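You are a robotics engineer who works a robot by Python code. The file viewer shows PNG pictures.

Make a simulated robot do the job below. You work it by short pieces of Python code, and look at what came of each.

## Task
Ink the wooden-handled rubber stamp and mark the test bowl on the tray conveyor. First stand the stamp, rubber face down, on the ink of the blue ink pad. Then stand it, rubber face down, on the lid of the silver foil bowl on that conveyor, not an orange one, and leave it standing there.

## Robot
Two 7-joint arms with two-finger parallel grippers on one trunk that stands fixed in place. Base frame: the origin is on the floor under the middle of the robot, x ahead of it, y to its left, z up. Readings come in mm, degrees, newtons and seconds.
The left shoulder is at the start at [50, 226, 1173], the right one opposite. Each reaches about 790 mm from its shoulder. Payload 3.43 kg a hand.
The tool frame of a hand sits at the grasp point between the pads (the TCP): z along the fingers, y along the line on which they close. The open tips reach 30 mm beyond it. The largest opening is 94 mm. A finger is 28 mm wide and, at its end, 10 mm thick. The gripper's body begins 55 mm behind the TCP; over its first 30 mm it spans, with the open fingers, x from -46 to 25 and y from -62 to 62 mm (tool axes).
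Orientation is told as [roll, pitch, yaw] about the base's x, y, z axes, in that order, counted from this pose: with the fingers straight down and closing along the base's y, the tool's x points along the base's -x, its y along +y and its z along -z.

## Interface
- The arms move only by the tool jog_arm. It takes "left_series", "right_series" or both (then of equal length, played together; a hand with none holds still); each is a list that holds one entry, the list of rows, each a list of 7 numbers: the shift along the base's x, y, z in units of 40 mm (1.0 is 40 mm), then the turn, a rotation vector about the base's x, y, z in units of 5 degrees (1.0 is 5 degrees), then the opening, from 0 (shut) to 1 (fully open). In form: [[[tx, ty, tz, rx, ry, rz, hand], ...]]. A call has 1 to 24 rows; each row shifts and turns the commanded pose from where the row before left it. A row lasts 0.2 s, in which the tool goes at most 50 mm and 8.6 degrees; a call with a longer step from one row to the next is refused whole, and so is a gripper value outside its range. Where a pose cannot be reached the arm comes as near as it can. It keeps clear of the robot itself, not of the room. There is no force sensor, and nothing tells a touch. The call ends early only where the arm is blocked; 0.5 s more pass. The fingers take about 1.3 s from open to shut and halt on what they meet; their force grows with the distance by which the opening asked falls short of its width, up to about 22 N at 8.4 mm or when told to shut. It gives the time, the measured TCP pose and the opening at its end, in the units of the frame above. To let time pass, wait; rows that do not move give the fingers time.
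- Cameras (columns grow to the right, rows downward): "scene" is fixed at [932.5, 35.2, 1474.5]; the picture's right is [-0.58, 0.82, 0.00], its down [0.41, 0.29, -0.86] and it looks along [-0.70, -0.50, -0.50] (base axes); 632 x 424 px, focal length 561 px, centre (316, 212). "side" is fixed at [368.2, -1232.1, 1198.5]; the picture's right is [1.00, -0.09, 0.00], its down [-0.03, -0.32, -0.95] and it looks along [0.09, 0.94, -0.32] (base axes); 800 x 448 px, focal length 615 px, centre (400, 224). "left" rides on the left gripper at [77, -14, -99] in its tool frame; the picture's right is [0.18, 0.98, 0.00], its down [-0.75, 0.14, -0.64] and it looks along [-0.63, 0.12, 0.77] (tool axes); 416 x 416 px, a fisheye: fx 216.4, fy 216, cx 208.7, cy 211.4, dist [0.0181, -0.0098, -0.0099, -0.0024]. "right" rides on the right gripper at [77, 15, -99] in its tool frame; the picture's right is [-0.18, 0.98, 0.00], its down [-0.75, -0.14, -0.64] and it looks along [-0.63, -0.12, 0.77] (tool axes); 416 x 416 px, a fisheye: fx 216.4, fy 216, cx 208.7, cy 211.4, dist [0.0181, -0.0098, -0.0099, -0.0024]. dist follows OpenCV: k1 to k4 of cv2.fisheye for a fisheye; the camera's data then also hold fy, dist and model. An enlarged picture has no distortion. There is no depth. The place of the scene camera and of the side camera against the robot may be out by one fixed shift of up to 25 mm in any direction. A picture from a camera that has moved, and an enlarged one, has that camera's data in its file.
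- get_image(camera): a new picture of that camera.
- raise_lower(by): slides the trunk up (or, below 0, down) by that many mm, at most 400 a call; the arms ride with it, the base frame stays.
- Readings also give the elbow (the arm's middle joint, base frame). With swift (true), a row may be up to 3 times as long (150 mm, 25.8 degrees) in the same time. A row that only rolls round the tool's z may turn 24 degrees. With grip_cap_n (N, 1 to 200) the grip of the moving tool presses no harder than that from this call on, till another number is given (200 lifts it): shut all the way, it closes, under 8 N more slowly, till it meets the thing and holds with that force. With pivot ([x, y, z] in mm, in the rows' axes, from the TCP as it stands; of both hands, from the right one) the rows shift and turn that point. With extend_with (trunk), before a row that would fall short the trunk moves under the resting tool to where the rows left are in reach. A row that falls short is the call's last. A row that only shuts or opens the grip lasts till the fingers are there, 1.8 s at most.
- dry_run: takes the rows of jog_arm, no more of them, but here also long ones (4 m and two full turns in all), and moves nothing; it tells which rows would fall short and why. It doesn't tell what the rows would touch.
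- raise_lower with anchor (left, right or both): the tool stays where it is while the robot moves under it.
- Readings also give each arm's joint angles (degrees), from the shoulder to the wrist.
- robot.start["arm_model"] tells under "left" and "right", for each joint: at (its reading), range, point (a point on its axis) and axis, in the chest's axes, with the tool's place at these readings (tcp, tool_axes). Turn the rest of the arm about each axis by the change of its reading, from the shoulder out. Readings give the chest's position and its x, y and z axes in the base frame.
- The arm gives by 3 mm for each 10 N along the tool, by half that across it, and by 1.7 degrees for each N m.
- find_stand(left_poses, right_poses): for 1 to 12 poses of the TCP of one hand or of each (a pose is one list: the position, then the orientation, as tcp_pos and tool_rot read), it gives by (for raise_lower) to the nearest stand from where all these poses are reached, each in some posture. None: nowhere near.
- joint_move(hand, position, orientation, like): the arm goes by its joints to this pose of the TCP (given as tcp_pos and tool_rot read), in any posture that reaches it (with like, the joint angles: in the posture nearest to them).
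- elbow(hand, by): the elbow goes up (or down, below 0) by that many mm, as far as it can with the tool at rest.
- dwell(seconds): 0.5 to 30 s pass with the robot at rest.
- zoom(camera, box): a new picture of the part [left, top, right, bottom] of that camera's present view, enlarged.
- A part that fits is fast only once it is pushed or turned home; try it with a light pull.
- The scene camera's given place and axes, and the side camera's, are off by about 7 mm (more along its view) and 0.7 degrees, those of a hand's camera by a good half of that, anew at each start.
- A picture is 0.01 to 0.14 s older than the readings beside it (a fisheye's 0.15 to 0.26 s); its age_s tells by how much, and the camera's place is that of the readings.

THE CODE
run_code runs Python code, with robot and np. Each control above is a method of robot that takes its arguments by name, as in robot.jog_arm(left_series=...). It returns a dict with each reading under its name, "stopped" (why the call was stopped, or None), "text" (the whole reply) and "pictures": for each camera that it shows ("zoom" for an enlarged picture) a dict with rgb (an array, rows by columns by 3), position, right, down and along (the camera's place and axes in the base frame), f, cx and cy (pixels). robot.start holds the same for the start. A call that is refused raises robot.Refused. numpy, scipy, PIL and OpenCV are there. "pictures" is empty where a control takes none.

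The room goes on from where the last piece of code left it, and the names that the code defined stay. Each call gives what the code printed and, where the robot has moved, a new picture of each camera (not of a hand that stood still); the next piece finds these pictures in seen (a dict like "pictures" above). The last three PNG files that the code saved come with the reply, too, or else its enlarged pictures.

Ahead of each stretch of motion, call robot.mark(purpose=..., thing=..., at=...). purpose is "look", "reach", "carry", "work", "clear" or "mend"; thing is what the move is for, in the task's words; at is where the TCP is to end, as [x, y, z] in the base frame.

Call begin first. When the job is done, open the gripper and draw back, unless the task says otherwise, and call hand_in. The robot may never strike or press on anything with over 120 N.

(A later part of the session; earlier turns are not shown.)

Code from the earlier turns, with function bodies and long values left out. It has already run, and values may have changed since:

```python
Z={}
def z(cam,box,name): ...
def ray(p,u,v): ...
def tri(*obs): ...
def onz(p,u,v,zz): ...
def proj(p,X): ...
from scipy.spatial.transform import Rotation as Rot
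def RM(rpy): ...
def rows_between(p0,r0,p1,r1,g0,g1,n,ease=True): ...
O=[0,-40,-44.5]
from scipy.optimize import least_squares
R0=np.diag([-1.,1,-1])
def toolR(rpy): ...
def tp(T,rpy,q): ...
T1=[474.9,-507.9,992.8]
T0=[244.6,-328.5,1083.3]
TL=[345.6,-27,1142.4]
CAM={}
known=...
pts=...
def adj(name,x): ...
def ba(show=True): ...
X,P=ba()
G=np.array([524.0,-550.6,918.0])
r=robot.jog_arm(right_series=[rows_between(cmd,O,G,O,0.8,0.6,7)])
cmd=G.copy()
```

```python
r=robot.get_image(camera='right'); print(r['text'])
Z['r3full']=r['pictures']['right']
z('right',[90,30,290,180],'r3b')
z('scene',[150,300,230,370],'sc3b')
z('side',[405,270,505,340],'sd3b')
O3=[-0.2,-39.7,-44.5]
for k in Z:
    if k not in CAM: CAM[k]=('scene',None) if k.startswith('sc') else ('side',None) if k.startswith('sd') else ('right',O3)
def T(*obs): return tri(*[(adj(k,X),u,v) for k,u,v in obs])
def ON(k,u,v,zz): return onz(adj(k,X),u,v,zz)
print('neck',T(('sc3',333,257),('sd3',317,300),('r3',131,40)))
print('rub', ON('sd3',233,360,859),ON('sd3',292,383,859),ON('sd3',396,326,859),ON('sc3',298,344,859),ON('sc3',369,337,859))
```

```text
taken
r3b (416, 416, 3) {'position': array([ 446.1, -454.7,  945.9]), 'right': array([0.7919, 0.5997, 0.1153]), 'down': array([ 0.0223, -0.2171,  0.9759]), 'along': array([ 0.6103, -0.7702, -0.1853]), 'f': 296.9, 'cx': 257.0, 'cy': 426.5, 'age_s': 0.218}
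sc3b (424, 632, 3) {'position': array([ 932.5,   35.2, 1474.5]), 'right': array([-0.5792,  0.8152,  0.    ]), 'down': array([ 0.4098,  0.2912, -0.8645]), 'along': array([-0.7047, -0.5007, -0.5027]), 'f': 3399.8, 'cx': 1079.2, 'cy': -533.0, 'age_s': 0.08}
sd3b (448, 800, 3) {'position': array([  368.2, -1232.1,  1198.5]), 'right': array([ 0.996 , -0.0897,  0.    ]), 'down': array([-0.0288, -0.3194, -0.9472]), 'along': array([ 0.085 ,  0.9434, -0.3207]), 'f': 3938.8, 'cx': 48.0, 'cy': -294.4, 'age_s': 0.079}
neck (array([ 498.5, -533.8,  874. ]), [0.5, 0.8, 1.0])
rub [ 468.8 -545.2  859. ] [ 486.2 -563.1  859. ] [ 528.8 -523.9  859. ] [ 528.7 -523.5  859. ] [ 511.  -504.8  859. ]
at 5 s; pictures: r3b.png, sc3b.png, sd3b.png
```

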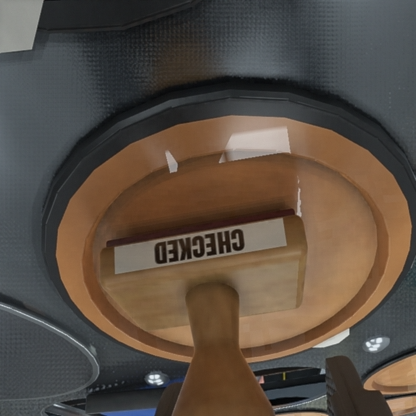

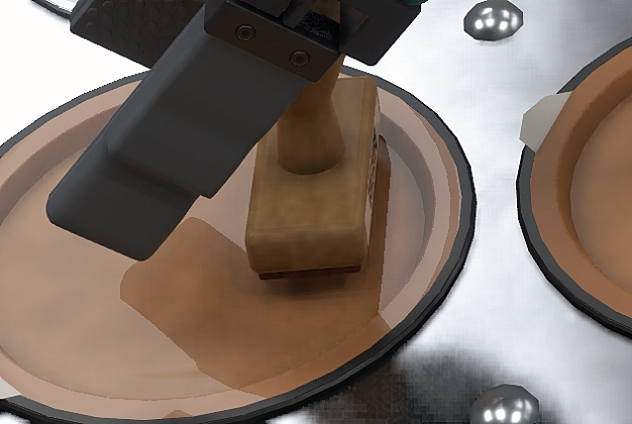

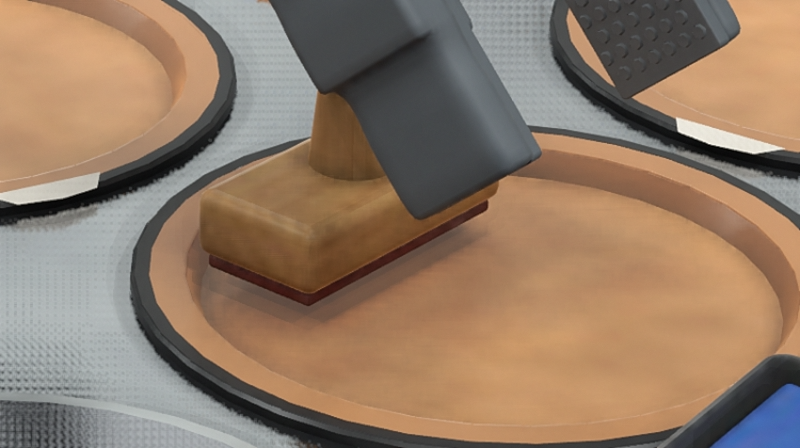

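```python
G=np.array([498.7,-534.2,918.0])
robot.mark(purpose='mend',thing='wooden-handled rubber stamp',at=[float(v) for v in G])
r=robot.jog_arm(right_series=[rows_between(cmd,O,G,O,0.6,0.6,4)])
cmd=G.copy()
print(r['text'])
z('scene',[140,270,240,365],'sc4')
z('side',[400,225,520,335],'sd4')
z('right',[120,90,310,280],'r4')
```

```text
t: 6.7
left_tcp_pos: [345.6, -27.0, 1142.4]
left_tool_rot: [0.0, 0.0, 0.0]
left_gripper_width: 94.0
left_joint angles: [108.6, 10.4, -79.3, 98.4, -69.5, 100.6, -88.3]
left_elbow: [334.8, 259.5, 1272.7]
right_tcp_pos: [498.6, -534.0, 917.8]
right_tool_rot: [-0.2, -39.8, -44.5]
right_gripper_width: 56.9
right_joint angles: [29.9, 69.1, -34.2, 93.3, -144.1, 70.0, -113.7]
right_elbow: [122.6, -506.3, 1079.8]
right joints allow a turn about the tool's z of: [310.0, -60.0]
trunk travel left (down, up): [-200.0, 67.0]
chest position: [-0.2, 0.4, 1172.2]
chest axes: [[1.0, 0.0, 0.0], [0.0, 1.0, 0.0], [0.0, 0.0, 1.0]]
sc4 (424, 632, 3) {'position': array([ 932.5,   35.2, 1474.5]), 'right': array([-0.5792,  0.8152,  0.    ]), 'down': array([ 0.4098,  0.2912, -0.8645]), 'along': array([-0.7047, -0.5007, -0.5027]), 'f': 2505.1, 'cx': 878.4, 'cy': -258.9, 'age_s': 0.092}
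sd4 (448, 800, 3) {'position': array([  368.2, -1232.1,  1198.5]), 'right': array([ 0.996 , -0.0897,  0.    ]), 'down': array([-0.0288, -0.3194, -0.9472]), 'along': array([ 0.085 ,  0.9434, -0.3207]), 'f': 2506.5, 'cx': 155.6, 'cy': -4.1, 'age_s': 0.092}
r4 (416, 416, 3) {'position': array([ 421.1, -436.5,  945.6]), 'right': array([0.7914, 0.6006, 0.1135]), 'down': array([ 0.0252, -0.2178,  0.9757]), 'along': array([ 0.6108, -0.7693, -0.1875]), 'f': 393.0, 'cx': 191.8, 'cy': 272.6, 'age_s': 0.231}
at 7 s; pictures: scene, right, side, sc4.png, sd4.png, r4.png
```

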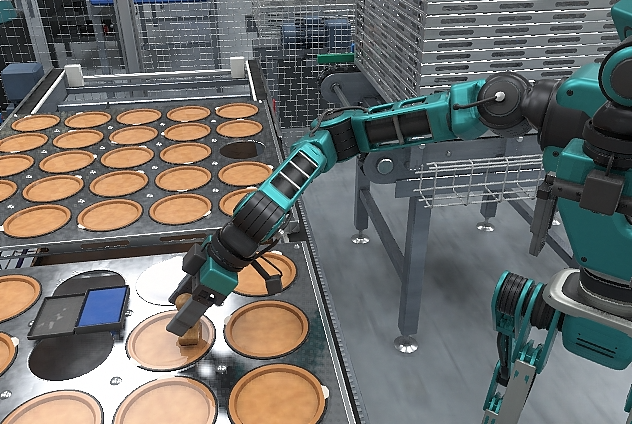

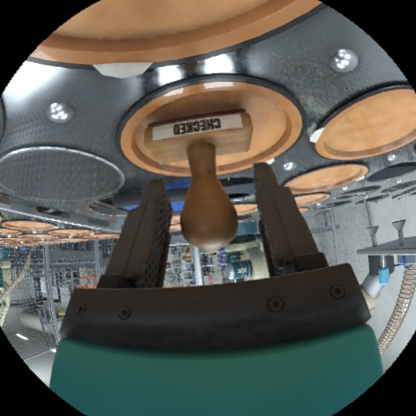

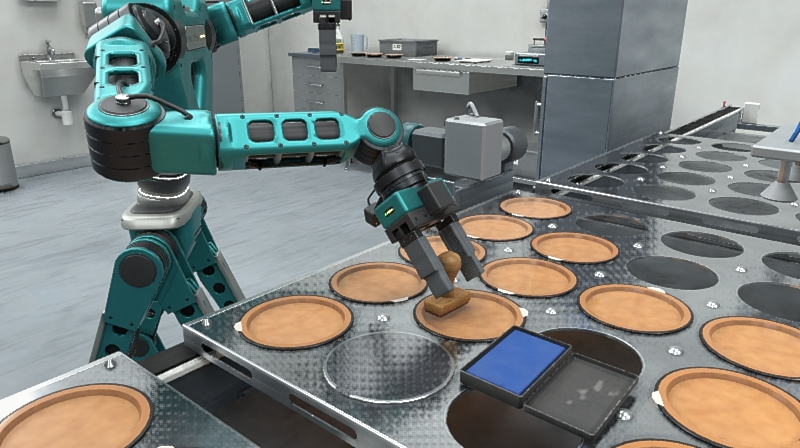

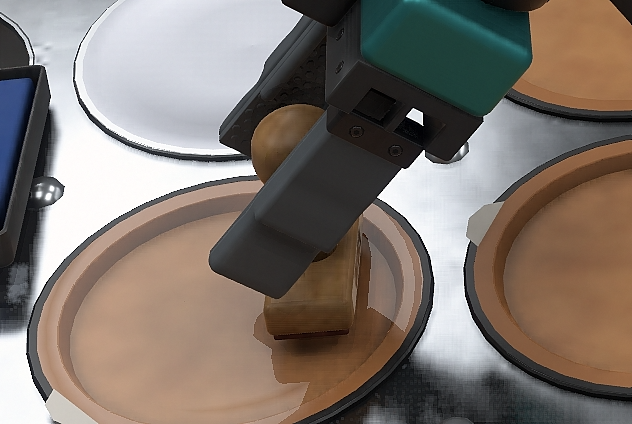

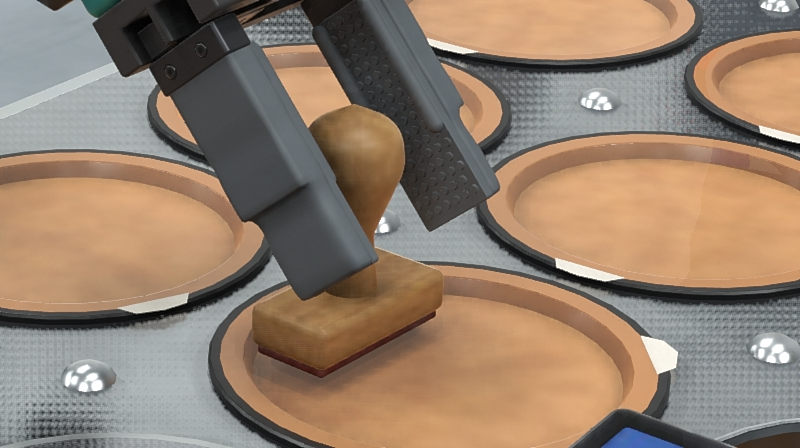

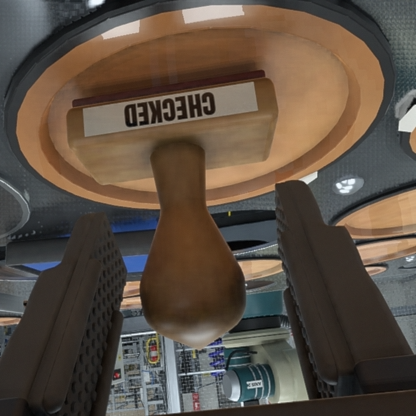

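```python
for k in Z:
    if k not in CAM: CAM[k]=('scene',None) if k.startswith('sc') else ('side',None) if k.startswith('sd') else ('right',[-0.2,-39.8,-44.5])
print('knob',T(('sc4',297,149),('sd4',355,153),('r4',193,292)))
print('ink TL',T(('sc_pad2',175,114),('sd_pad2',400,382)))
print('ink TR',T(('sc_pad2',430,87),('sd_pad2',131,266)))
print('ink BL',T(('sc_pad2',88,364),('sd_pad2',629,151)))
print('ink BR',T(('sc_pad2',380,331),('sd_pad2',380,59)))
print('rim TL',T(('sc_pad2',158,99),('sd_pad2',405,392)))
print('rim TR',T(('sc_pad2',448,69),('sd_pad2',102,260)))
print('rim BL',T(('sc_pad2',63,369),('sd_pad2',657,141)))
print('rim BR',T(('sc_pad2',391,335),('sd_pad2',375,38)))
# silver bowl: fit a level circle to its outer outline in both cameras
E={'sc_b':[(94,268),(110,210),(160,160),(220,128),(400,101),(470,118),(525,160),(542,205),(525,258),(470,305),(400,340),(140,336),(105,303)],
   'sd_b':[(100,240),(125,170),(200,112),(300,80),(400,72),(500,82),(600,118),(665,170),(690,230),(668,290),(600,345),(500,383),(400,393),(300,383),(130,308)]}
def f(c):
    return [np.hypot(*(ON(k,u,v,c[2])[:2]-c[:2]))-c[3] for k in E for u,v in E[k]]
def ON(k,u,v,zz):
    o,d=ray(adj(k,X),u,v);return o+d*(zz-o[2])/d[2]
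s=least_squares(f,[415,-660,857,66.]);print('silver',s.x.round(1),np.abs(s.fun).max())
print('lid centre',ON('sc_b',320,229,s.x[2]))
E={'sc_st':[(63,325),(85,245),(150,185),(350,128),(430,138),(510,180),(546,260),(520,335),(450,402),(75,385)],
   'sd_st':[(81,340),(110,285),(200,240),(300,221),(450,228),(550,255),(615,305),(645,375),(110,400)]}
s=least_squares(f,[524,-550,857,66.]);print('orange',s.x.round(1),np.abs(s.fun).max())
```

```text
knob (array([ 499. , -533.7,  920. ]), [0.4, 0.2, 0.5])
ink TL (array([ 534.1, -744.9,  869.7]), [0.4, 0.4])
ink TR (array([ 490.4, -701.7,  870. ]), [0.1, 0.1])
ink BL (array([ 604. , -675. ,  875.9]), [0.1, 0.1])
ink BR (array([ 560.2, -630.6,  876.1]), [1.0, 1.0])
rim TL (array([ 533.7, -751. ,  871.5]), [0.0, 0.0])
rim TR (array([ 484.4, -701.9,  871.8]), [0.2, 0.2])
rim BL (array([ 609.7, -675.3,  878.3]), [0.0, 0.0])
rim BR (array([ 560.7, -624.9,  878.3]), [0.7, 0.7])
silver [ 414.6 -660.7  857.9   70.6] 0.9691754385649034
lid centre [ 416.45020501 -658.71038486  857.93736631]
orange [ 524.7 -551.1  857.4   71.5] 2.833598187988102
at 7 s; pictures: none, as the robot has not moved
```

```python
robot.mark(purpose='reach',thing='wooden-handled rubber stamp',at=[float(v) for v in G])
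r=robot.jog_arm(right_series=[[[0,0,0,0,0,0,0]]])
print(r['text'])
z('side',[400,225,520,335],'sd5')
z('right',[120,90,310,280],'r5')
```

```text
t: 7.6
left_tcp_pos: [345.6, -27.0, 1142.4]
left_tool_rot: [0.0, 0.0, 0.0]
left_gripper_width: 94.0
left_joint angles: [108.6, 10.4, -79.3, 98.4, -69.5, 100.6, -88.3]
left_elbow: [334.8, 259.5, 1272.7]
right_tcp_pos: [498.6, -534.0, 917.5]
right_tool_rot: [-0.2, -39.8, -44.5]
right_gripper_width: 29.9
right_joint angles: [29.9, 69.1, -34.2, 93.3, -144.1, 70.0, -113.7]
right_elbow: [122.6, -506.3, 1079.8]
right joints allow a turn about the tool's z of: [310.0, -60.0]
trunk travel left (down, up): [-200.0, 67.0]
chest position: [-0.2, 0.4, 1172.2]
chest axes: [[1.0, 0.0, 0.0], [0.0, 1.0, 0.0], [0.0, 0.0, 1.0]]
sd5 (448, 800, 3) {'position': array([  368.2, -1232.1,  1198.5]), 'right': array([ 0.996 , -0.0897,  0.    ]), 'down': array([-0.0288, -0.3194, -0.9472]), 'along': array([ 0.085 ,  0.9434, -0.3207]), 'f': 2506.5, 'cx': 155.6, 'cy': -4.1, 'age_s': 0.106}
r5 (416, 416, 3) {'position': array([ 421.1, -436.5,  945.3]), 'right': array([0.7915, 0.6004, 0.1138]), 'down': array([ 0.025 , -0.218 ,  0.9757]), 'along': array([ 0.6107, -0.7694, -0.1876]), 'f': 393.0, 'cx': 191.8, 'cy': 272.6, 'age_s': 0.211}
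at 8 s; pictures: scene, right, side, sd5.png, r5.png
```

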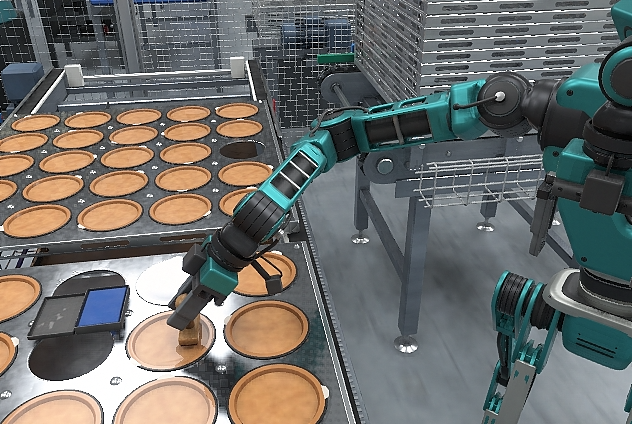

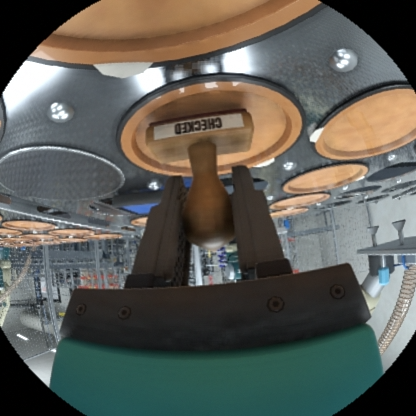

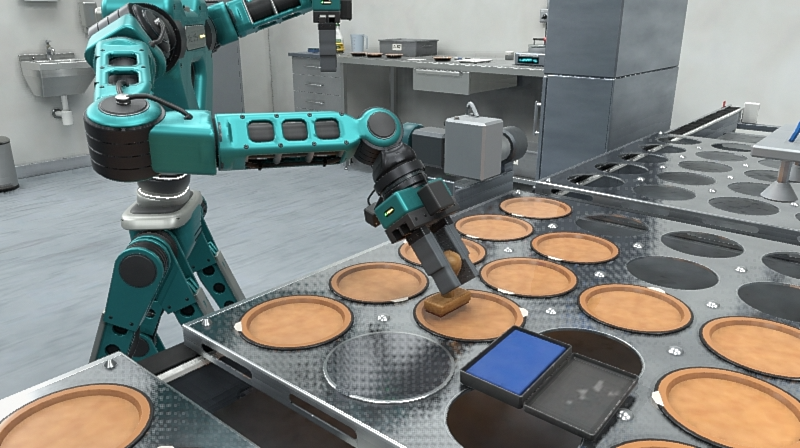

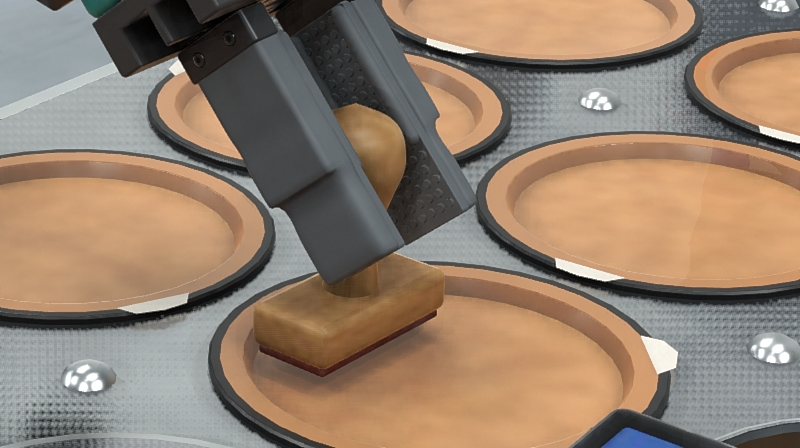

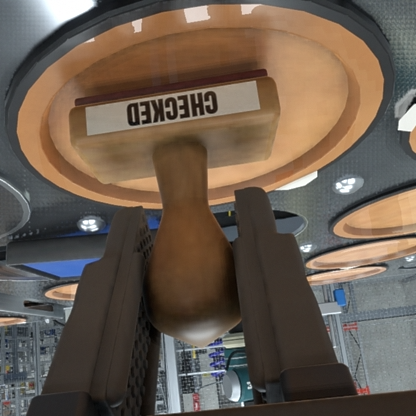

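```python
def bez(Ps,R_a,R_b,g0,g1,n):
    Ps=[np.array(p,float) for p in Ps]
    t=np.linspace(0,1,n+1); s=(1-np.cos(np.pi*t))/2*0.6+0.4*t
    B=[(1-u)**3*Ps[0]+3*u*(1-u)**2*Ps[1]+3*u*u*(1-u)*Ps[2]+u**3*Ps[3] for u in s]
    rv=(R_b*R_a.inv()).as_rotvec(degrees=True)
    w=3*s**2-2*s**3
    return [[float(v) for v in list((B[i+1]-B[i])/40)+list(rv*(w[i+1]-w[i])/5)+[g0+(g1-g0)*t[i+1]]] for i in range(n)],np.array(B)
Rg=RM(O)
tilt=Rot.from_rotvec(3.55*np.array([0.7071,-0.7071,0]),degrees=True)
Rp=tilt*Rot.from_euler('z',1.5,degrees=True)*Rg
nrm=tilt.apply([0,0,1])
Pk=np.array([545.0,-690.2,872.7])
C=Pk+58.9*nrm
H=C+14*nrm
rows,B=bez([G,G+[0,0,65],H+[0,0,35],H],Rg,Rp,0,0,12)
print(B.round(0),Rp.as_euler('xyz',degrees=True))
d=robot.dry_run(right_series=[rows+[list(-16*nrm/40)+[0,0,0,0]]]);print(d['text'])
if 'every row is in reach' in d['text']:
    robot.mark(purpose='carry',thing='rubber stamp onto the ink of the blue ink pad',at=[float(v) for v in C])
    r=robot.jog_arm(right_series=[rows]);cmd=H.copy();print(r['text'])
    z('scene',[60,250,170,345],'sc6')
    z('side',[455,280,585,400],'sd6')
    z('right',[110,80,300,230],'r6')
```

```text
[[ 499. -534.  918.]
 [ 499. -535.  926.]
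 [ 500. -539.  937.]
 [ 503. -549.  948.]
 [ 507. -565.  958.]
 [ 513. -588.  965.]
 [ 520. -614.  969.]
 [ 527. -640.  970.]
 [ 533. -662.  967.]
 [ 538. -679.  962.]
 [ 540. -688.  956.]
 [ 542. -693.  950.]
 [ 542. -693.  945.]] [  4.63556292 -40.03156923 -45.98161461]
every row is in reach
t: 10.4
left_tcp_pos: [345.7, -27.1, 1142.4]
left_tool_rot: [0.0, 0.0, 0.0]
left_gripper_width: 94.0
left_joint angles: [108.6, 10.4, -79.3, 98.4, -69.5, 100.6, -88.3]
left_elbow: [334.8, 259.5, 1272.7]
right_tcp_pos: [540.9, -694.1, 944.9]
right_tool_rot: [4.9, -40.1, -46.2]
right_gripper_width: 29.9
right_joint angles: [50.2, 60.7, -32.1, 47.9, -130.4, 54.4, -155.0]
right_elbow: [180.9, -483.3, 1083.2]
right joints allow a turn about the tool's z of: [340.0, -20.0]
trunk travel left (down, up): [-200.0, 67.0]
chest position: [-0.1, 0.3, 1172.2]
chest axes: [[1.0, 0.0, -0.0001], [0.0, 1.0, 0.0001], [0.0001, -0.0001, 1.0]]
sc6 (424, 632, 3) {'position': array([ 932.5,   35.2, 1474.5]), 'right': array([-0.5792,  0.8152,  0.    ]), 'down': array([ 0.4098,  0.2912, -0.8645]), 'along': array([-0.7047, -0.5007, -0.5027]), 'f': 2505.1, 'cx': 1213.1, 'cy': -169.6, 'age_s': 0.097}
sd6 (448, 800, 3) {'position': array([  368.2, -1232.1,  1198.5]), 'right': array([ 0.996 , -0.0897,  0.    ]), 'down': array([-0.0288, -0.3194, -0.9472]), 'along': array([ 0.085 ,  0.9434, -0.3207]), 'f': 2297.6, 'cx': -48.0, 'cy': -209.1, 'age_s': 0.097}
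r6 (416, 416, 3) {'position': array([ 461.6, -600.2,  974.2]), 'right': array([0.7667, 0.6154, 0.1827]), 'down': array([-0.0218, -0.2595,  0.9655]), 'along': array([ 0.6415, -0.7443, -0.1855]), 'f': 384.1, 'cx': 217.3, 'cy': 335.0, 'age_s': 0.202}
at 10 s; pictures: scene, right, side, sc6.png, sd6.png, r6.png
```

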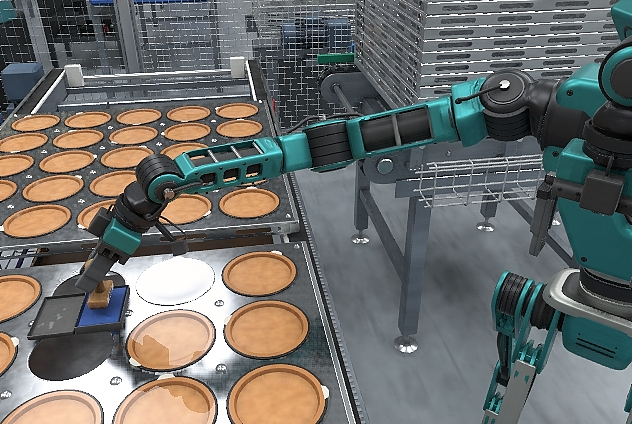

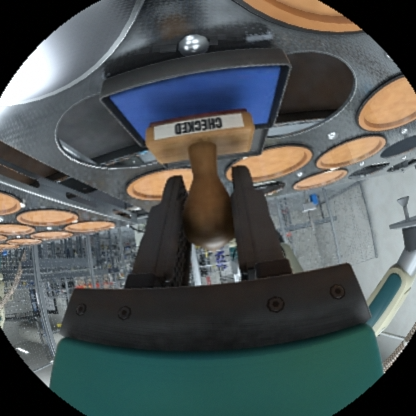

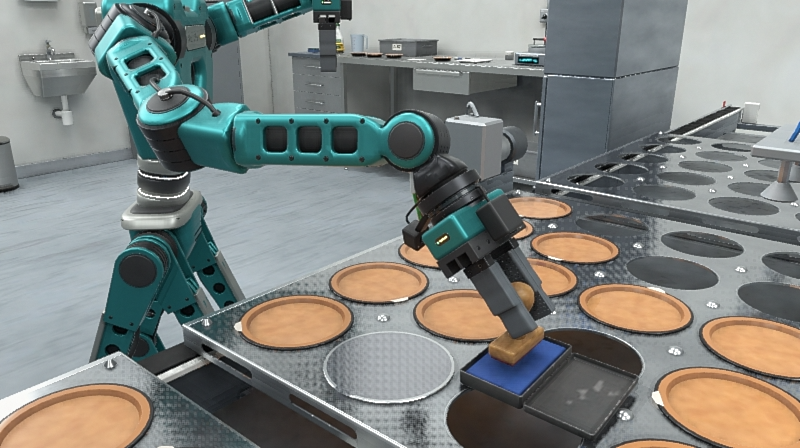

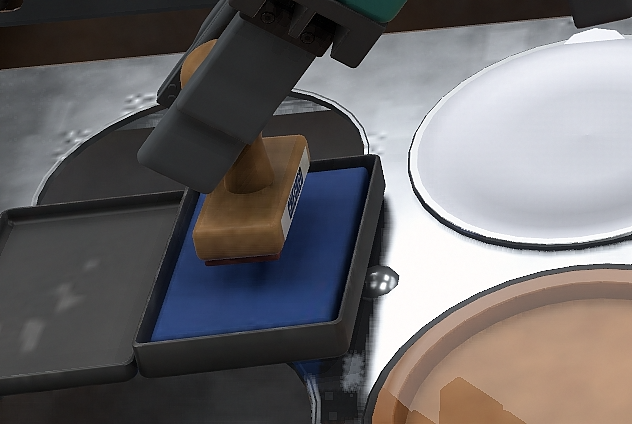

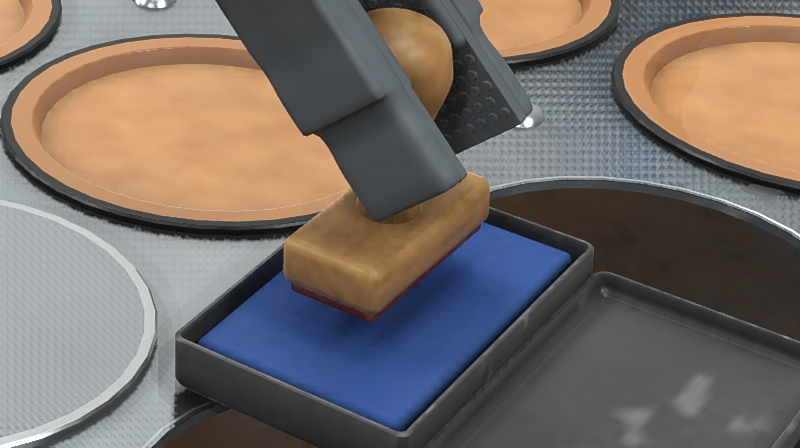

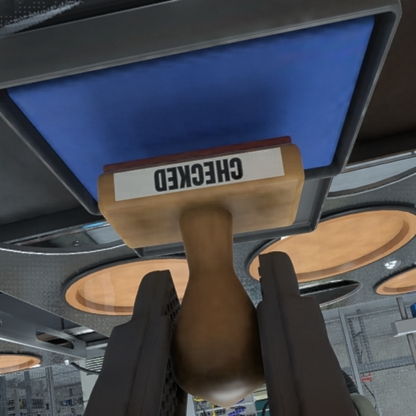

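```python
def reg(rpy):
    for k in Z:
        if k not in CAM: CAM[k]=('scene',None) if k.startswith('sc') else ('side',None) if k.startswith('sd') else ('right',rpy)
reg([4.9,-40.1,-46.2])
a=T(('sd6',292,290),('r6',104,167)); b=T(('sc6',280,259),('r6',290,136)); c=T(('sc6',205,266),('sd6',480,228))
for q in (a,b,c): print(q,'gap',((q[0]-Pk)@nrm).round(1))
print('centre',(a[0]+c[0])/2)
print('ink corners now',T(('sc6',366,167),('sd6',198,342),('r6',8,90)),T(('sc6',335,321),('r6',374,17)))
```

```text
(array([ 516.3, -701.4,  885.1]), [0.9, 0.9]) gap 14.1
(array([ 558. , -659.5,  890.2]), [0.6, 0.6]) gap 15.6
(array([ 574.9, -679.4,  888.5]), [0.4, 0.4]) gap 14.0
centre [ 545.6 -690.4  886.8]
ink corners now (array([ 490.7, -701. ,  869.5]), [0.6, 0.3, 0.6]) (array([ 559.9, -629.3,  877.4]), [0.6, 0.6])
at 10 s; pictures: none, as the robot has not moved
```

```python
C=H-15.3*nrm
robot.mark(purpose='carry',thing='rubber stamp onto the ink of the blue ink pad',at=[float(v) for v in C])
rows=[list(-d*nrm/40)+[0,0,0,0] for d in (5,5,3.3,2)]
r=robot.jog_arm(right_series=[rows]);cmd=C.copy();print(r['text'])
z('scene',[60,250,170,345],'sc7')
z('side',[455,280,585,400],'sd7')
z('right',[110,80,300,230],'r7')
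```

```text
t: 11.4
left_tcp_pos: [345.2, -26.6, 1142.6]
left_tool_rot: [-0.1, 0.0, 0.0]
left_gripper_width: 94.0
left_joint angles: [108.6, 10.4, -79.3, 98.4, -69.5, 100.6, -88.3]
left_elbow: [334.8, 259.5, 1272.7]
right_tcp_pos: [543.1, -694.0, 933.9]
right_tool_rot: [4.9, -40.2, -46.3]
right_gripper_width: 29.9
right_joint angles: [49.1, 60.1, -32.3, 46.9, -130.3, 52.5, -154.9]
right_elbow: [181.3, -487.0, 1081.4]
right joints allow a turn about the tool's z of: [340.0, -20.0]
trunk travel left (down, up): [-200.0, 67.0]
chest position: [-0.6, 0.9, 1172.3]
chest axes: [[1.0, 0.0, 0.0004], [0.0, 1.0, -0.0005], [-0.0004, 0.0005, 1.0]]
sc7 (424, 632, 3) {'position': array([ 932.5,   35.2, 1474.5]), 'right': array([-0.5792,  0.8152,  0.    ]), 'down': array([ 0.4098,  0.2912, -0.8645]), 'along': array([-0.7047, -0.5007, -0.5027]), 'f': 2505.1, 'cx': 1213.1, 'cy': -169.6, 'age_s': 0.094}
sd7 (448, 800, 3) {'position': array([  368.2, -1232.1,  1198.5]), 'right': array([ 0.996 , -0.0897,  0.    ]), 'down': array([-0.0288, -0.3194, -0.9472]), 'along': array([ 0.085 ,  0.9434, -0.3207]), 'f': 2297.6, 'cx': -48.0, 'cy': -209.1, 'age_s': 0.093}
r7 (416, 416, 3) {'position': array([ 460.8, -599.5,  960.9]), 'right': array([0.7672, 0.6147, 0.1831]), 'down': array([-0.0243, -0.2572,  0.9661]), 'along': array([ 0.6409, -0.7456, -0.1823]), 'f': 384.1, 'cx': 217.3, 'cy': 335.0, 'age_s': 0.232}
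at 11 s; pictures: scene, right, side, sc7.png, sd7.png, r7.png
```

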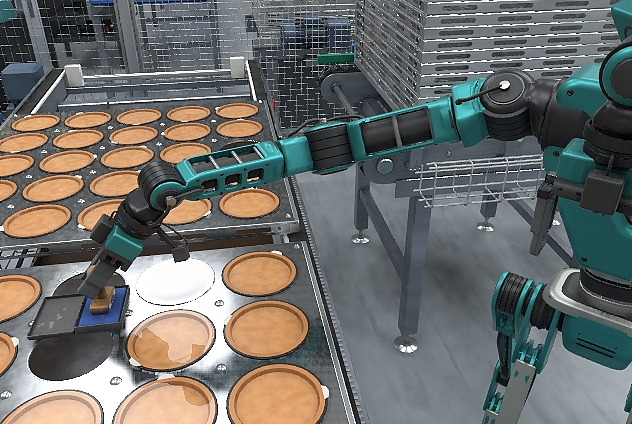

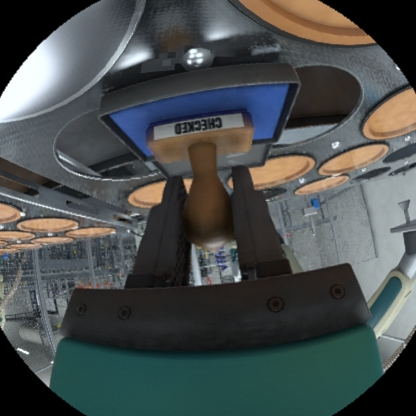

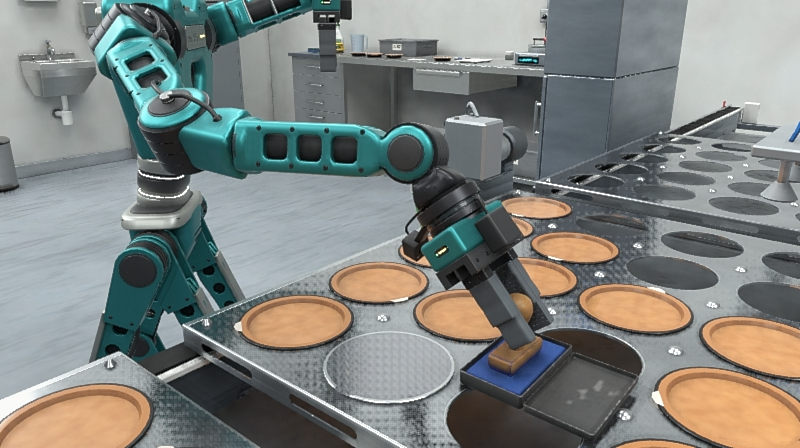

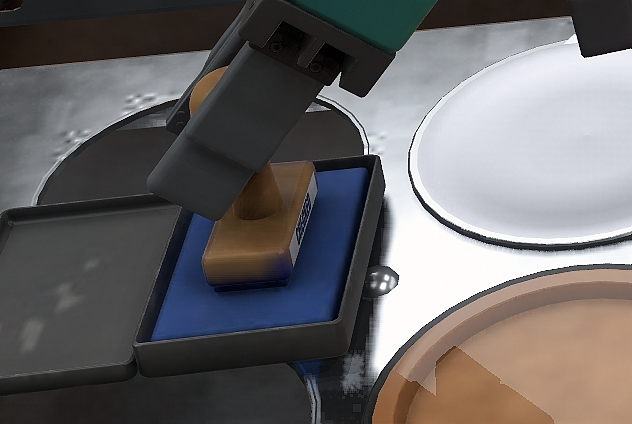

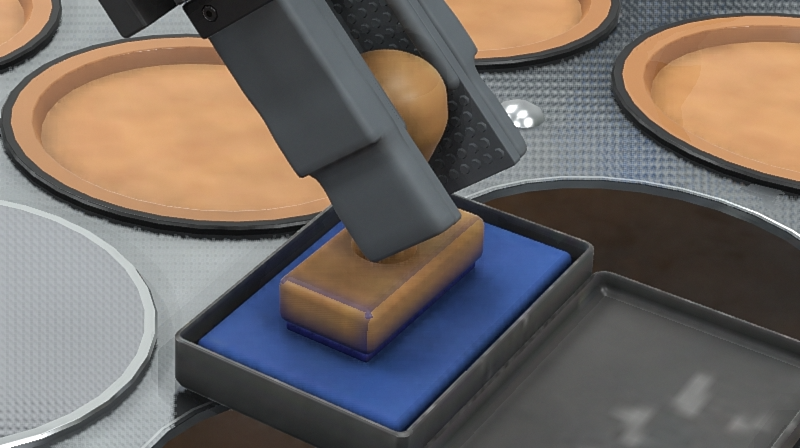

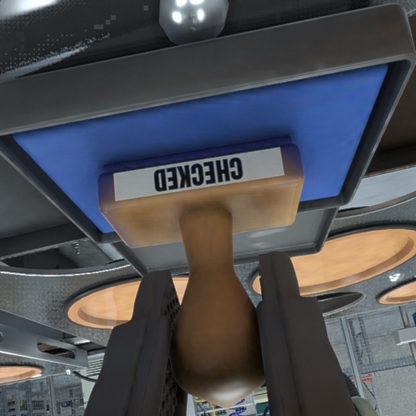

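```python
robot.mark(purpose='work',thing='stand the rubber stamp on the ink of the blue ink pad',at=[float(v) for v in C])
r=robot.jog_arm(right_series=[[[0,0,0,0,0,0,0.48]]+[[0,0,0,0,0,0,0.48]]*4]);print(r['text'])
z('scene',[60,250,170,345],'sc8')
z('side',[455,280,585,400],'sd8')
z('right',[110,80,300,260],'r8')
```

```text
t: 12.8
left_tcp_pos: [345.6, -27.0, 1142.5]
left_tool_rot: [0.0, 0.0, 0.0]
left_gripper_width: 94.0
left_joint angles: [108.6, 10.4, -79.3, 98.4, -69.5, 100.6, -88.3]
left_elbow: [334.8, 259.5, 1272.7]
right_tcp_pos: [541.6, -693.4, 929.8]
right_tool_rot: [4.4, -40.2, -45.9]
right_gripper_width: 44.9
right_joint angles: [49.1, 59.9, -32.6, 46.8, -130.7, 52.4, -154.7]
right_elbow: [182.5, -483.0, 1080.6]
right joints allow a turn about the tool's z of: [340.0, -20.0]
trunk travel left (down, up): [-200.0, 67.0]
chest position: [-0.2, 0.4, 1172.2]
chest axes: [[1.0, 0.0, 0.0], [0.0, 1.0, 0.0], [0.0, 0.0, 1.0]]
sc8 (424, 632, 3) {'position': array([ 932.5,   35.2, 1474.5]), 'right': array([-0.5792,  0.8152,  0.    ]), 'down': array([ 0.4098,  0.2912, -0.8645]), 'along': array([-0.7047, -0.5007, -0.5027]), 'f': 2505.1, 'cx': 1213.1, 'cy': -169.6, 'age_s': 0.089}
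sd8 (448, 800, 3) {'position': array([  368.2, -1232.1,  1198.5]), 'right': array([ 0.996 , -0.0897,  0.    ]), 'down': array([-0.0288, -0.3194, -0.9472]), 'along': array([ 0.085 ,  0.9434, -0.3207]), 'f': 2297.6, 'cx': -48.0, 'cy': -209.1, 'age_s': 0.089}
r8 (416, 416, 3) {'position': array([ 460.2, -600.1,  957.3]), 'right': array([0.7692, 0.6155, 0.1723]), 'down': array([-0.0153, -0.2518,  0.9677]), 'along': array([ 0.6389, -0.7469, -0.1842]), 'f': 384.1, 'cx': 217.3, 'cy': 305.7, 'age_s': 0.228}
at 13 s; pictures: scene, right, side, sc8.png, sd8.png, r8.png
```

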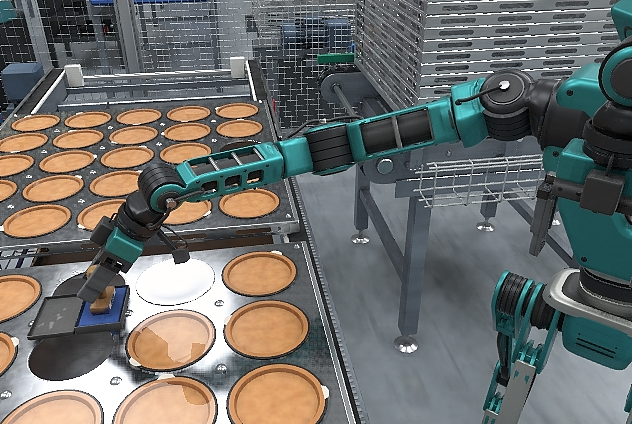

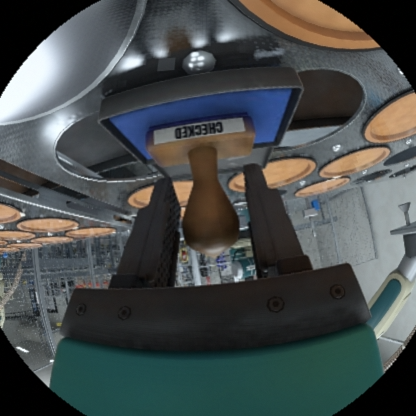

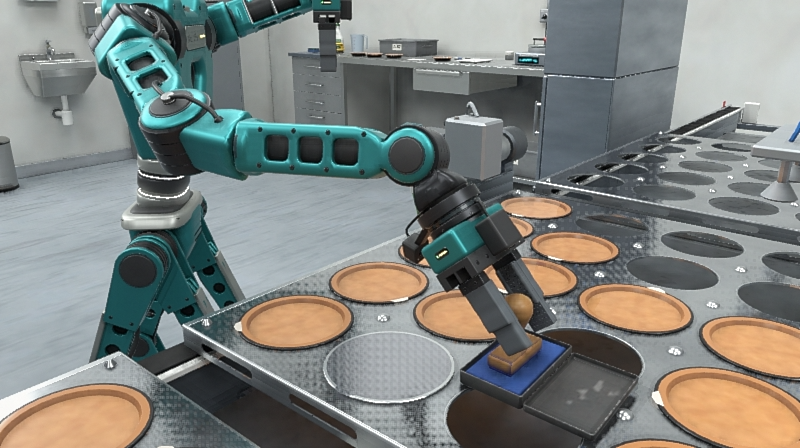

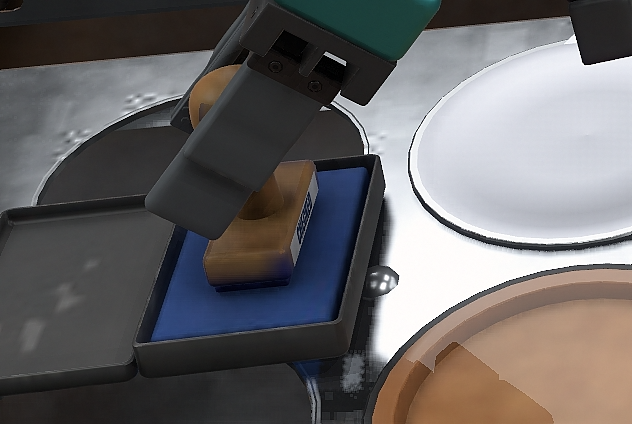

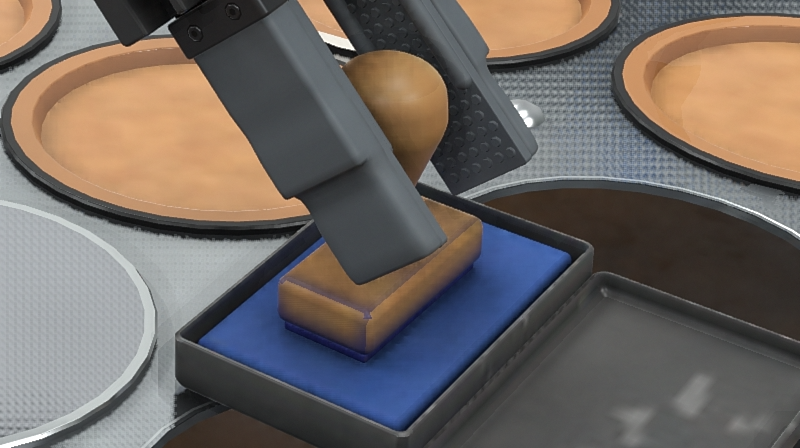

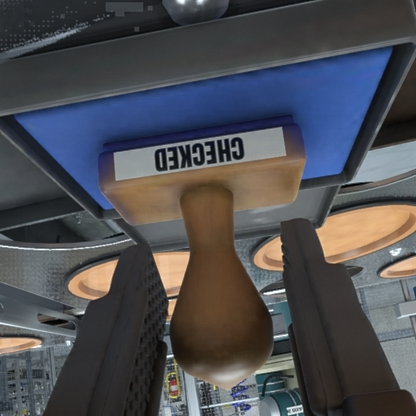

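```python
Bc=np.array([415.0,-660.3,859.3+57.0])
H2=Bc+[0,0,14]
Rb=Rot.from_euler('z',1.5,degrees=True)*Rg
rows,B=bez([C,C+50*nrm,H2+[0,0,45],H2],Rp,Rb,0,0,11)
print(B.round(0))
d=robot.dry_run(right_series=[rows+[[0,0,-15/40,0,0,0,0]]]);print(d['text'])
if 'every row is in reach' in d['text']:
    robot.mark(purpose='reach',thing='wooden-handled rubber stamp',at=[float(v) for v in C])
    r=robot.jog_arm(right_series=[[[0,0,0,0,0,0,0]]]);print(r['right_gripper_width'],r['right_tcp_pos'])
    if 27<r['right_gripper_width']<33:
        robot.mark(purpose='carry',thing='rubber stamp onto the lid of the silver foil bowl',at=[float(v) for v in Bc])
        r=robot.jog_arm(right_series=[rows]);cmd=H2.copy();print(r['text'])
        z('scene',[125,220,235,315],'sc9')
        z('side',[320,285,460,410],'sd9')
        z('right',[100,50,310,230],'r9')
```

```text
[[ 542. -693.  930.]
 [ 541. -693.  937.]
 [ 537. -692.  946.]
 [ 527. -690.  955.]
 [ 511. -686.  962.]
 [ 489. -680.  966.]
 [ 466. -674.  965.]
 [ 445. -669.  961.]
 [ 430. -664.  953.]
 [ 420. -662.  945.]
 [ 416. -661.  937.]
 [ 415. -660.  930.]]
every row is in reach
30.1 [541.5, -693.6, 929.9]
t: 16.3
left_tcp_pos: [345.6, -27.1, 1142.4]
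left_tool_rot: [0.0, 0.0, 0.0]
left_gripper_width: 94.0
left_joint angles: [108.5, 10.5, -79.3, 98.5, -69.6, 100.5, -88.3]
left_elbow: [335.8, 261.3, 1273.3]
right_tcp_pos: [413.9, -660.3, 929.9]
right_tool_rot: [-0.1, -39.9, -42.8]
right_gripper_width: 29.7
right_joint angles: [12.0, 96.2, -37.4, 88.1, -121.1, 37.9, -118.1]
right_elbow: [61.4, -526.9, 1196.2]
right joints allow a turn about the tool's z of: [290.0, -140.0]
trunk travel left (down, up): [-200.0, 67.0]
chest position: [-0.1, -0.2, 1173.4]
chest axes: [[1.0, 0.0, 0.0], [0.0, 1.0, 0.0001], [0.0, -0.0001, 1.0]]
sc9 (424, 632, 3) {'position': array([ 932.5,   35.2, 1474.5]), 'right': array([-0.5792,  0.8152,  0.    ]), 'down': array([ 0.4098,  0.2912, -0.8645]), 'along': array([-0.7047, -0.5007, -0.5027]), 'f': 2505.1, 'cx': 923.0, 'cy': -35.7, 'age_s': 0.095}
sd9 (448, 800, 3) {'position': array([  368.2, -1232.1,  1198.5]), 'right': array([ 0.996 , -0.0897,  0.    ]), 'down': array([-0.0288, -0.3194, -0.9472]), 'along': array([ 0.085 ,  0.9434, -0.3207]), 'f': 2205.7, 'cx': 435.8, 'cy': -218.6, 'age_s': 0.095}
r9 (416, 416, 3) {'position': array([ 333.6, -566.3,  957.6]), 'right': array([0.7739, 0.6224, 0.1168]), 'down': array([ 0.0248, -0.2141,  0.9765]), 'along': array([ 0.6328, -0.7529, -0.1811]), 'f': 309.8, 'cx': 217.0, 'cy': 354.7, 'age_s': 0.234}
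at 16 s; pictures: scene, right, side, sc9.png, sd9.png, r9.png
```

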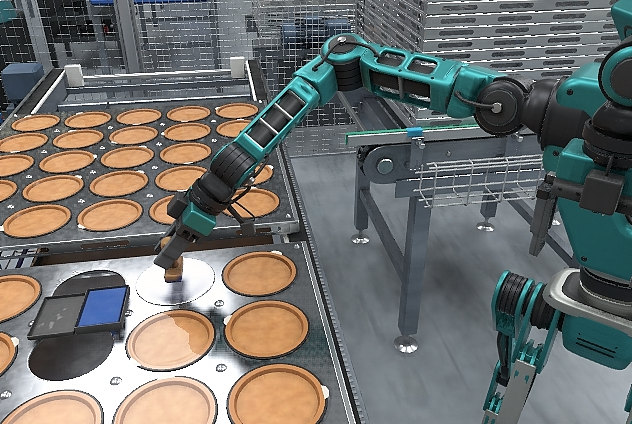

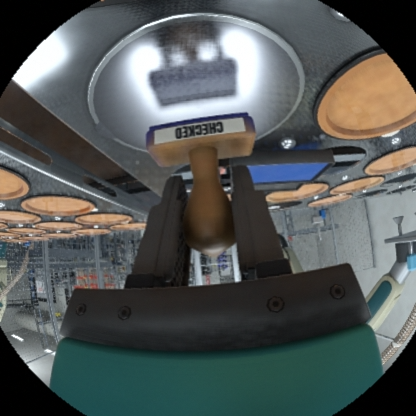

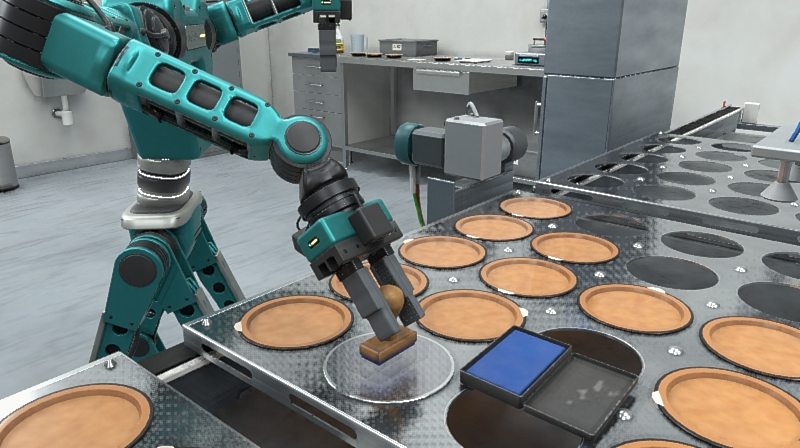

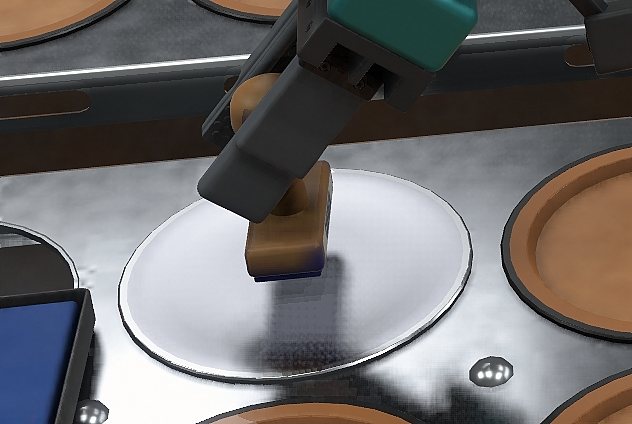

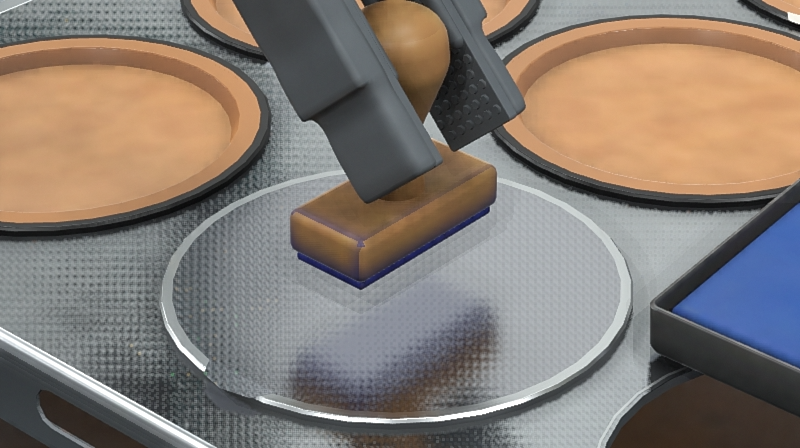

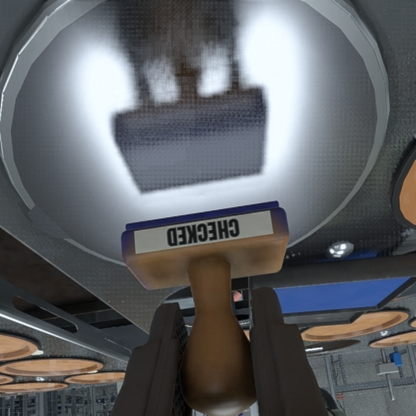

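```python
reg([-0.1,-39.9,-42.8])
a=T(('sd9',298,259),('r9',126,223)); b=T(('sc9',321,275),('r9',277,201)); c=T(('sc9',255,282),('sd9',490,211))
print(a,b,c,(a[0]+c[0])/2)
# reflection of the block's lower front edge as a check of the lid's height
print(ON('sd9',361,290,873))
```

```text
(array([ 385. , -671.2,  873. ]), [0.1, 0.1]) (array([ 426.8, -630.3,  874.5]), [0.1, 0.1]) (array([ 444.2, -649.1,  873.6]), [0.2, 0.2]) [ 414.6  -660.15  873.3 ]
[ 402.53781899 -689.16467766  873.        ]
at 16 s; pictures: none, as the robot has not moved
```

```python
Bc=H2-[0,0,14.6]
robot.mark(purpose='carry',thing='rubber stamp onto the lid of the silver foil bowl',at=[float(v) for v in Bc])
r=robot.jog_arm(right_series=[[[0,0,-d/40,0,0,0,0] for d in (5,4.6,3,2)]]);cmd=Bc.copy();print(r['text'])
z('scene',[125,220,235,315],'sc10')
z('side',[320,285,460,410],'sd10')
z('right',[110,70,300,200],'r10')
```

```text
t: 17.3
left_tcp_pos: [345.6, -27.1, 1142.4]
left_tool_rot: [0.0, 0.0, 0.0]
left_gripper_width: 94.0
left_joint angles: [108.5, 10.5, -79.3, 98.5, -69.6, 100.5, -88.3]
left_elbow: [335.8, 261.3, 1273.3]
right_tcp_pos: [414.7, -660.6, 915.9]
right_tool_rot: [-0.1, -39.8, -42.9]
right_gripper_width: 29.8
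right_joint angles: [11.6, 94.3, -37.7, 87.1, -123.3, 37.4, -117.1]
right_elbow: [63.5, -527.9, 1187.7]
right joints allow a turn about the tool's z of: [290.0, -140.0]
trunk travel left (down, up): [-200.0, 67.0]
chest position: [-0.1, -0.3, 1173.4]
chest axes: [[1.0, 0.0, 0.0], [0.0, 1.0, 0.0001], [0.0, -0.0001, 1.0]]
sc10 (424, 632, 3) {'position': array([ 932.5,   35.2, 1474.5]), 'right': array([-0.5792,  0.8152,  0.    ]), 'down': array([ 0.4098,  0.2912, -0.8645]), 'along': array([-0.7047, -0.5007, -0.5027]), 'f': 2505.1, 'cx': 923.0, 'cy': -35.7, 'age_s': 0.108}
sd10 (448, 800, 3) {'position': array([  368.2, -1232.1,  1198.5]), 'right': array([ 0.996 , -0.0897,  0.    ]), 'down': array([-0.0288, -0.3194, -0.9472]), 'along': array([ 0.085 ,  0.9434, -0.3207]), 'f': 2205.7, 'cx': 435.8, 'cy': -218.6, 'age_s': 0.108}
r10 (416, 416, 3) {'position': array([ 335.2, -566.8,  943.8]), 'right': array([0.7739, 0.6225, 0.1163]), 'down': array([ 0.027, -0.216,  0.976]), 'along': array([ 0.6328, -0.7523, -0.1839]), 'f': 373.9, 'cx': 217.4, 'cy': 373.8, 'age_s': 0.213}
at 17 s; pictures: scene, right, side, sc10.png, sd10.png, r10.png
```

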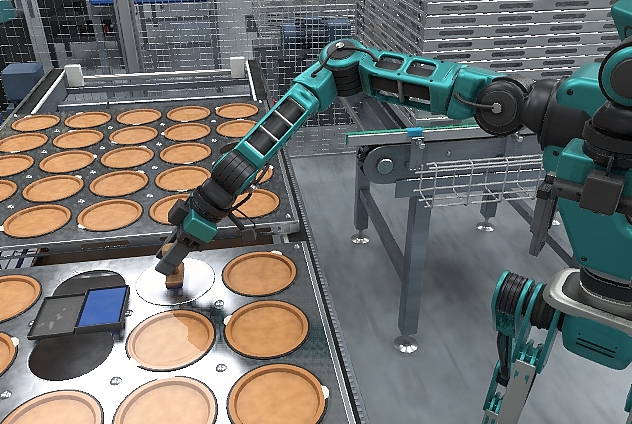

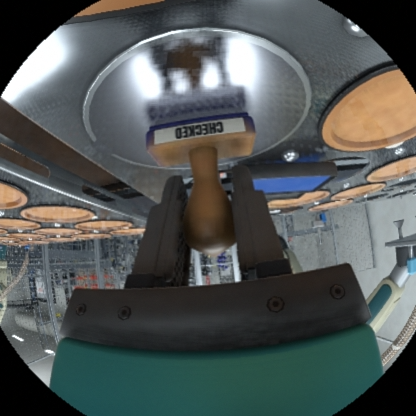

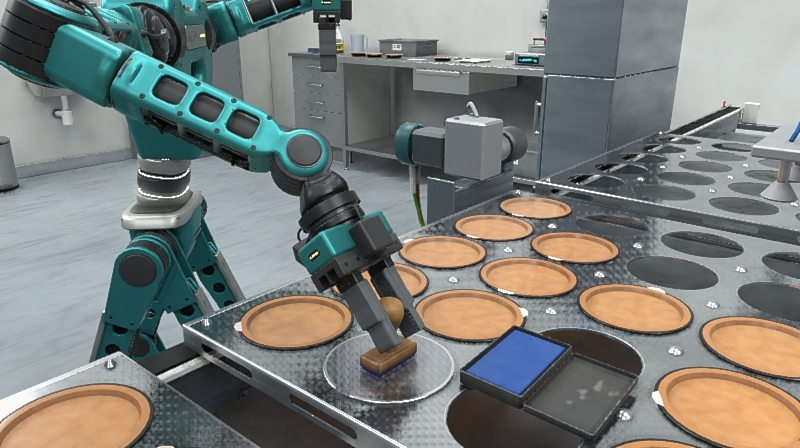

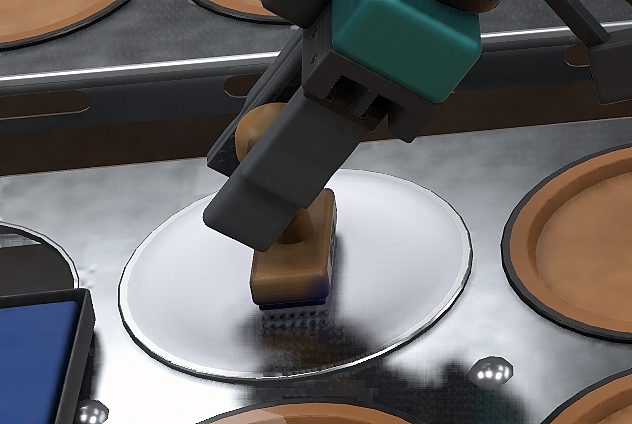

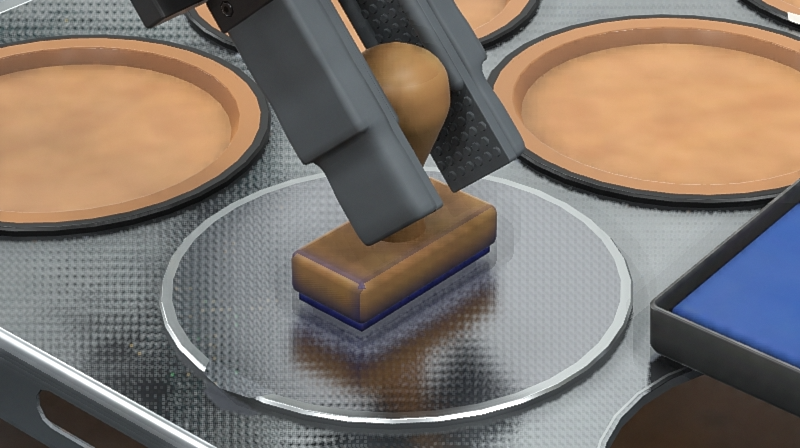

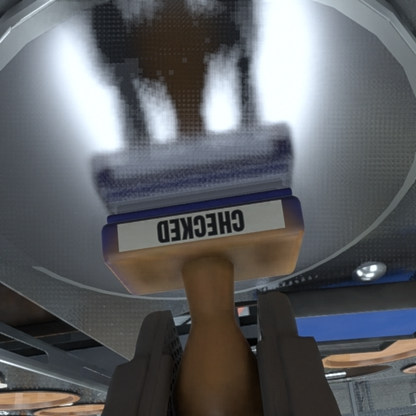

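```python
Bc=Bc-[0,0,1.6]
robot.mark(purpose='work',thing='press the rubber stamp lightly on the lid of the silver foil bowl',at=[float(v) for v in Bc])
r=robot.jog_arm(right_series=[[[0,0,-d/40,0,0,0,0] for d in (1.0,0.6)]]);cmd=Bc.copy();print(r['text'])
z('side',[350,325,430,385],'sd11')
z('right',[110,70,300,200],'r11')
```

```text
t: 17.8
left_tcp_pos: [345.5, -26.9, 1142.5]
left_tool_rot: [-0.1, 0.0, 0.0]
left_gripper_width: 94.0
left_joint angles: [108.5, 10.5, -79.3, 98.5, -69.6, 100.5, -88.3]
left_elbow: [335.8, 261.3, 1273.3]
right_tcp_pos: [414.8, -660.7, 915.5]
right_tool_rot: [-0.3, -40.0, -42.8]
right_gripper_width: 29.8
right_joint angles: [11.6, 94.2, -37.6, 87.0, -123.5, 37.4, -117.0]
right_elbow: [65.1, -531.8, 1185.6]
right joints allow a turn about the tool's z of: [290.0, -140.0]
trunk travel left (down, up): [-200.0, 67.0]
chest position: [-0.2, 0.0, 1173.5]
chest axes: [[1.0, 0.0, 0.0001], [0.0, 1.0, -0.0002], [-0.0001, 0.0002, 1.0]]
sd11 (448, 800, 3) {'position': array([  368.2, -1232.1,  1198.5]), 'right': array([ 0.996 , -0.0897,  0.    ]), 'down': array([-0.0288, -0.3194, -0.9472]), 'along': array([ 0.085 ,  0.9434, -0.3207]), 'f': 4595.2, 'cx': 474.7, 'cy': -754.1, 'age_s': 0.106}
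r11 (416, 416, 3) {'position': array([ 335.2, -566.8,  943.3]), 'right': array([0.7738, 0.6228, 0.1153]), 'down': array([ 0.0268, -0.2141,  0.9764]), 'along': array([ 0.6329, -0.7526, -0.1823]), 'f': 373.9, 'cx': 217.4, 'cy': 373.8, 'age_s': 0.212}
at 18 s; pictures: scene, side, sd11.png, r11.png
```

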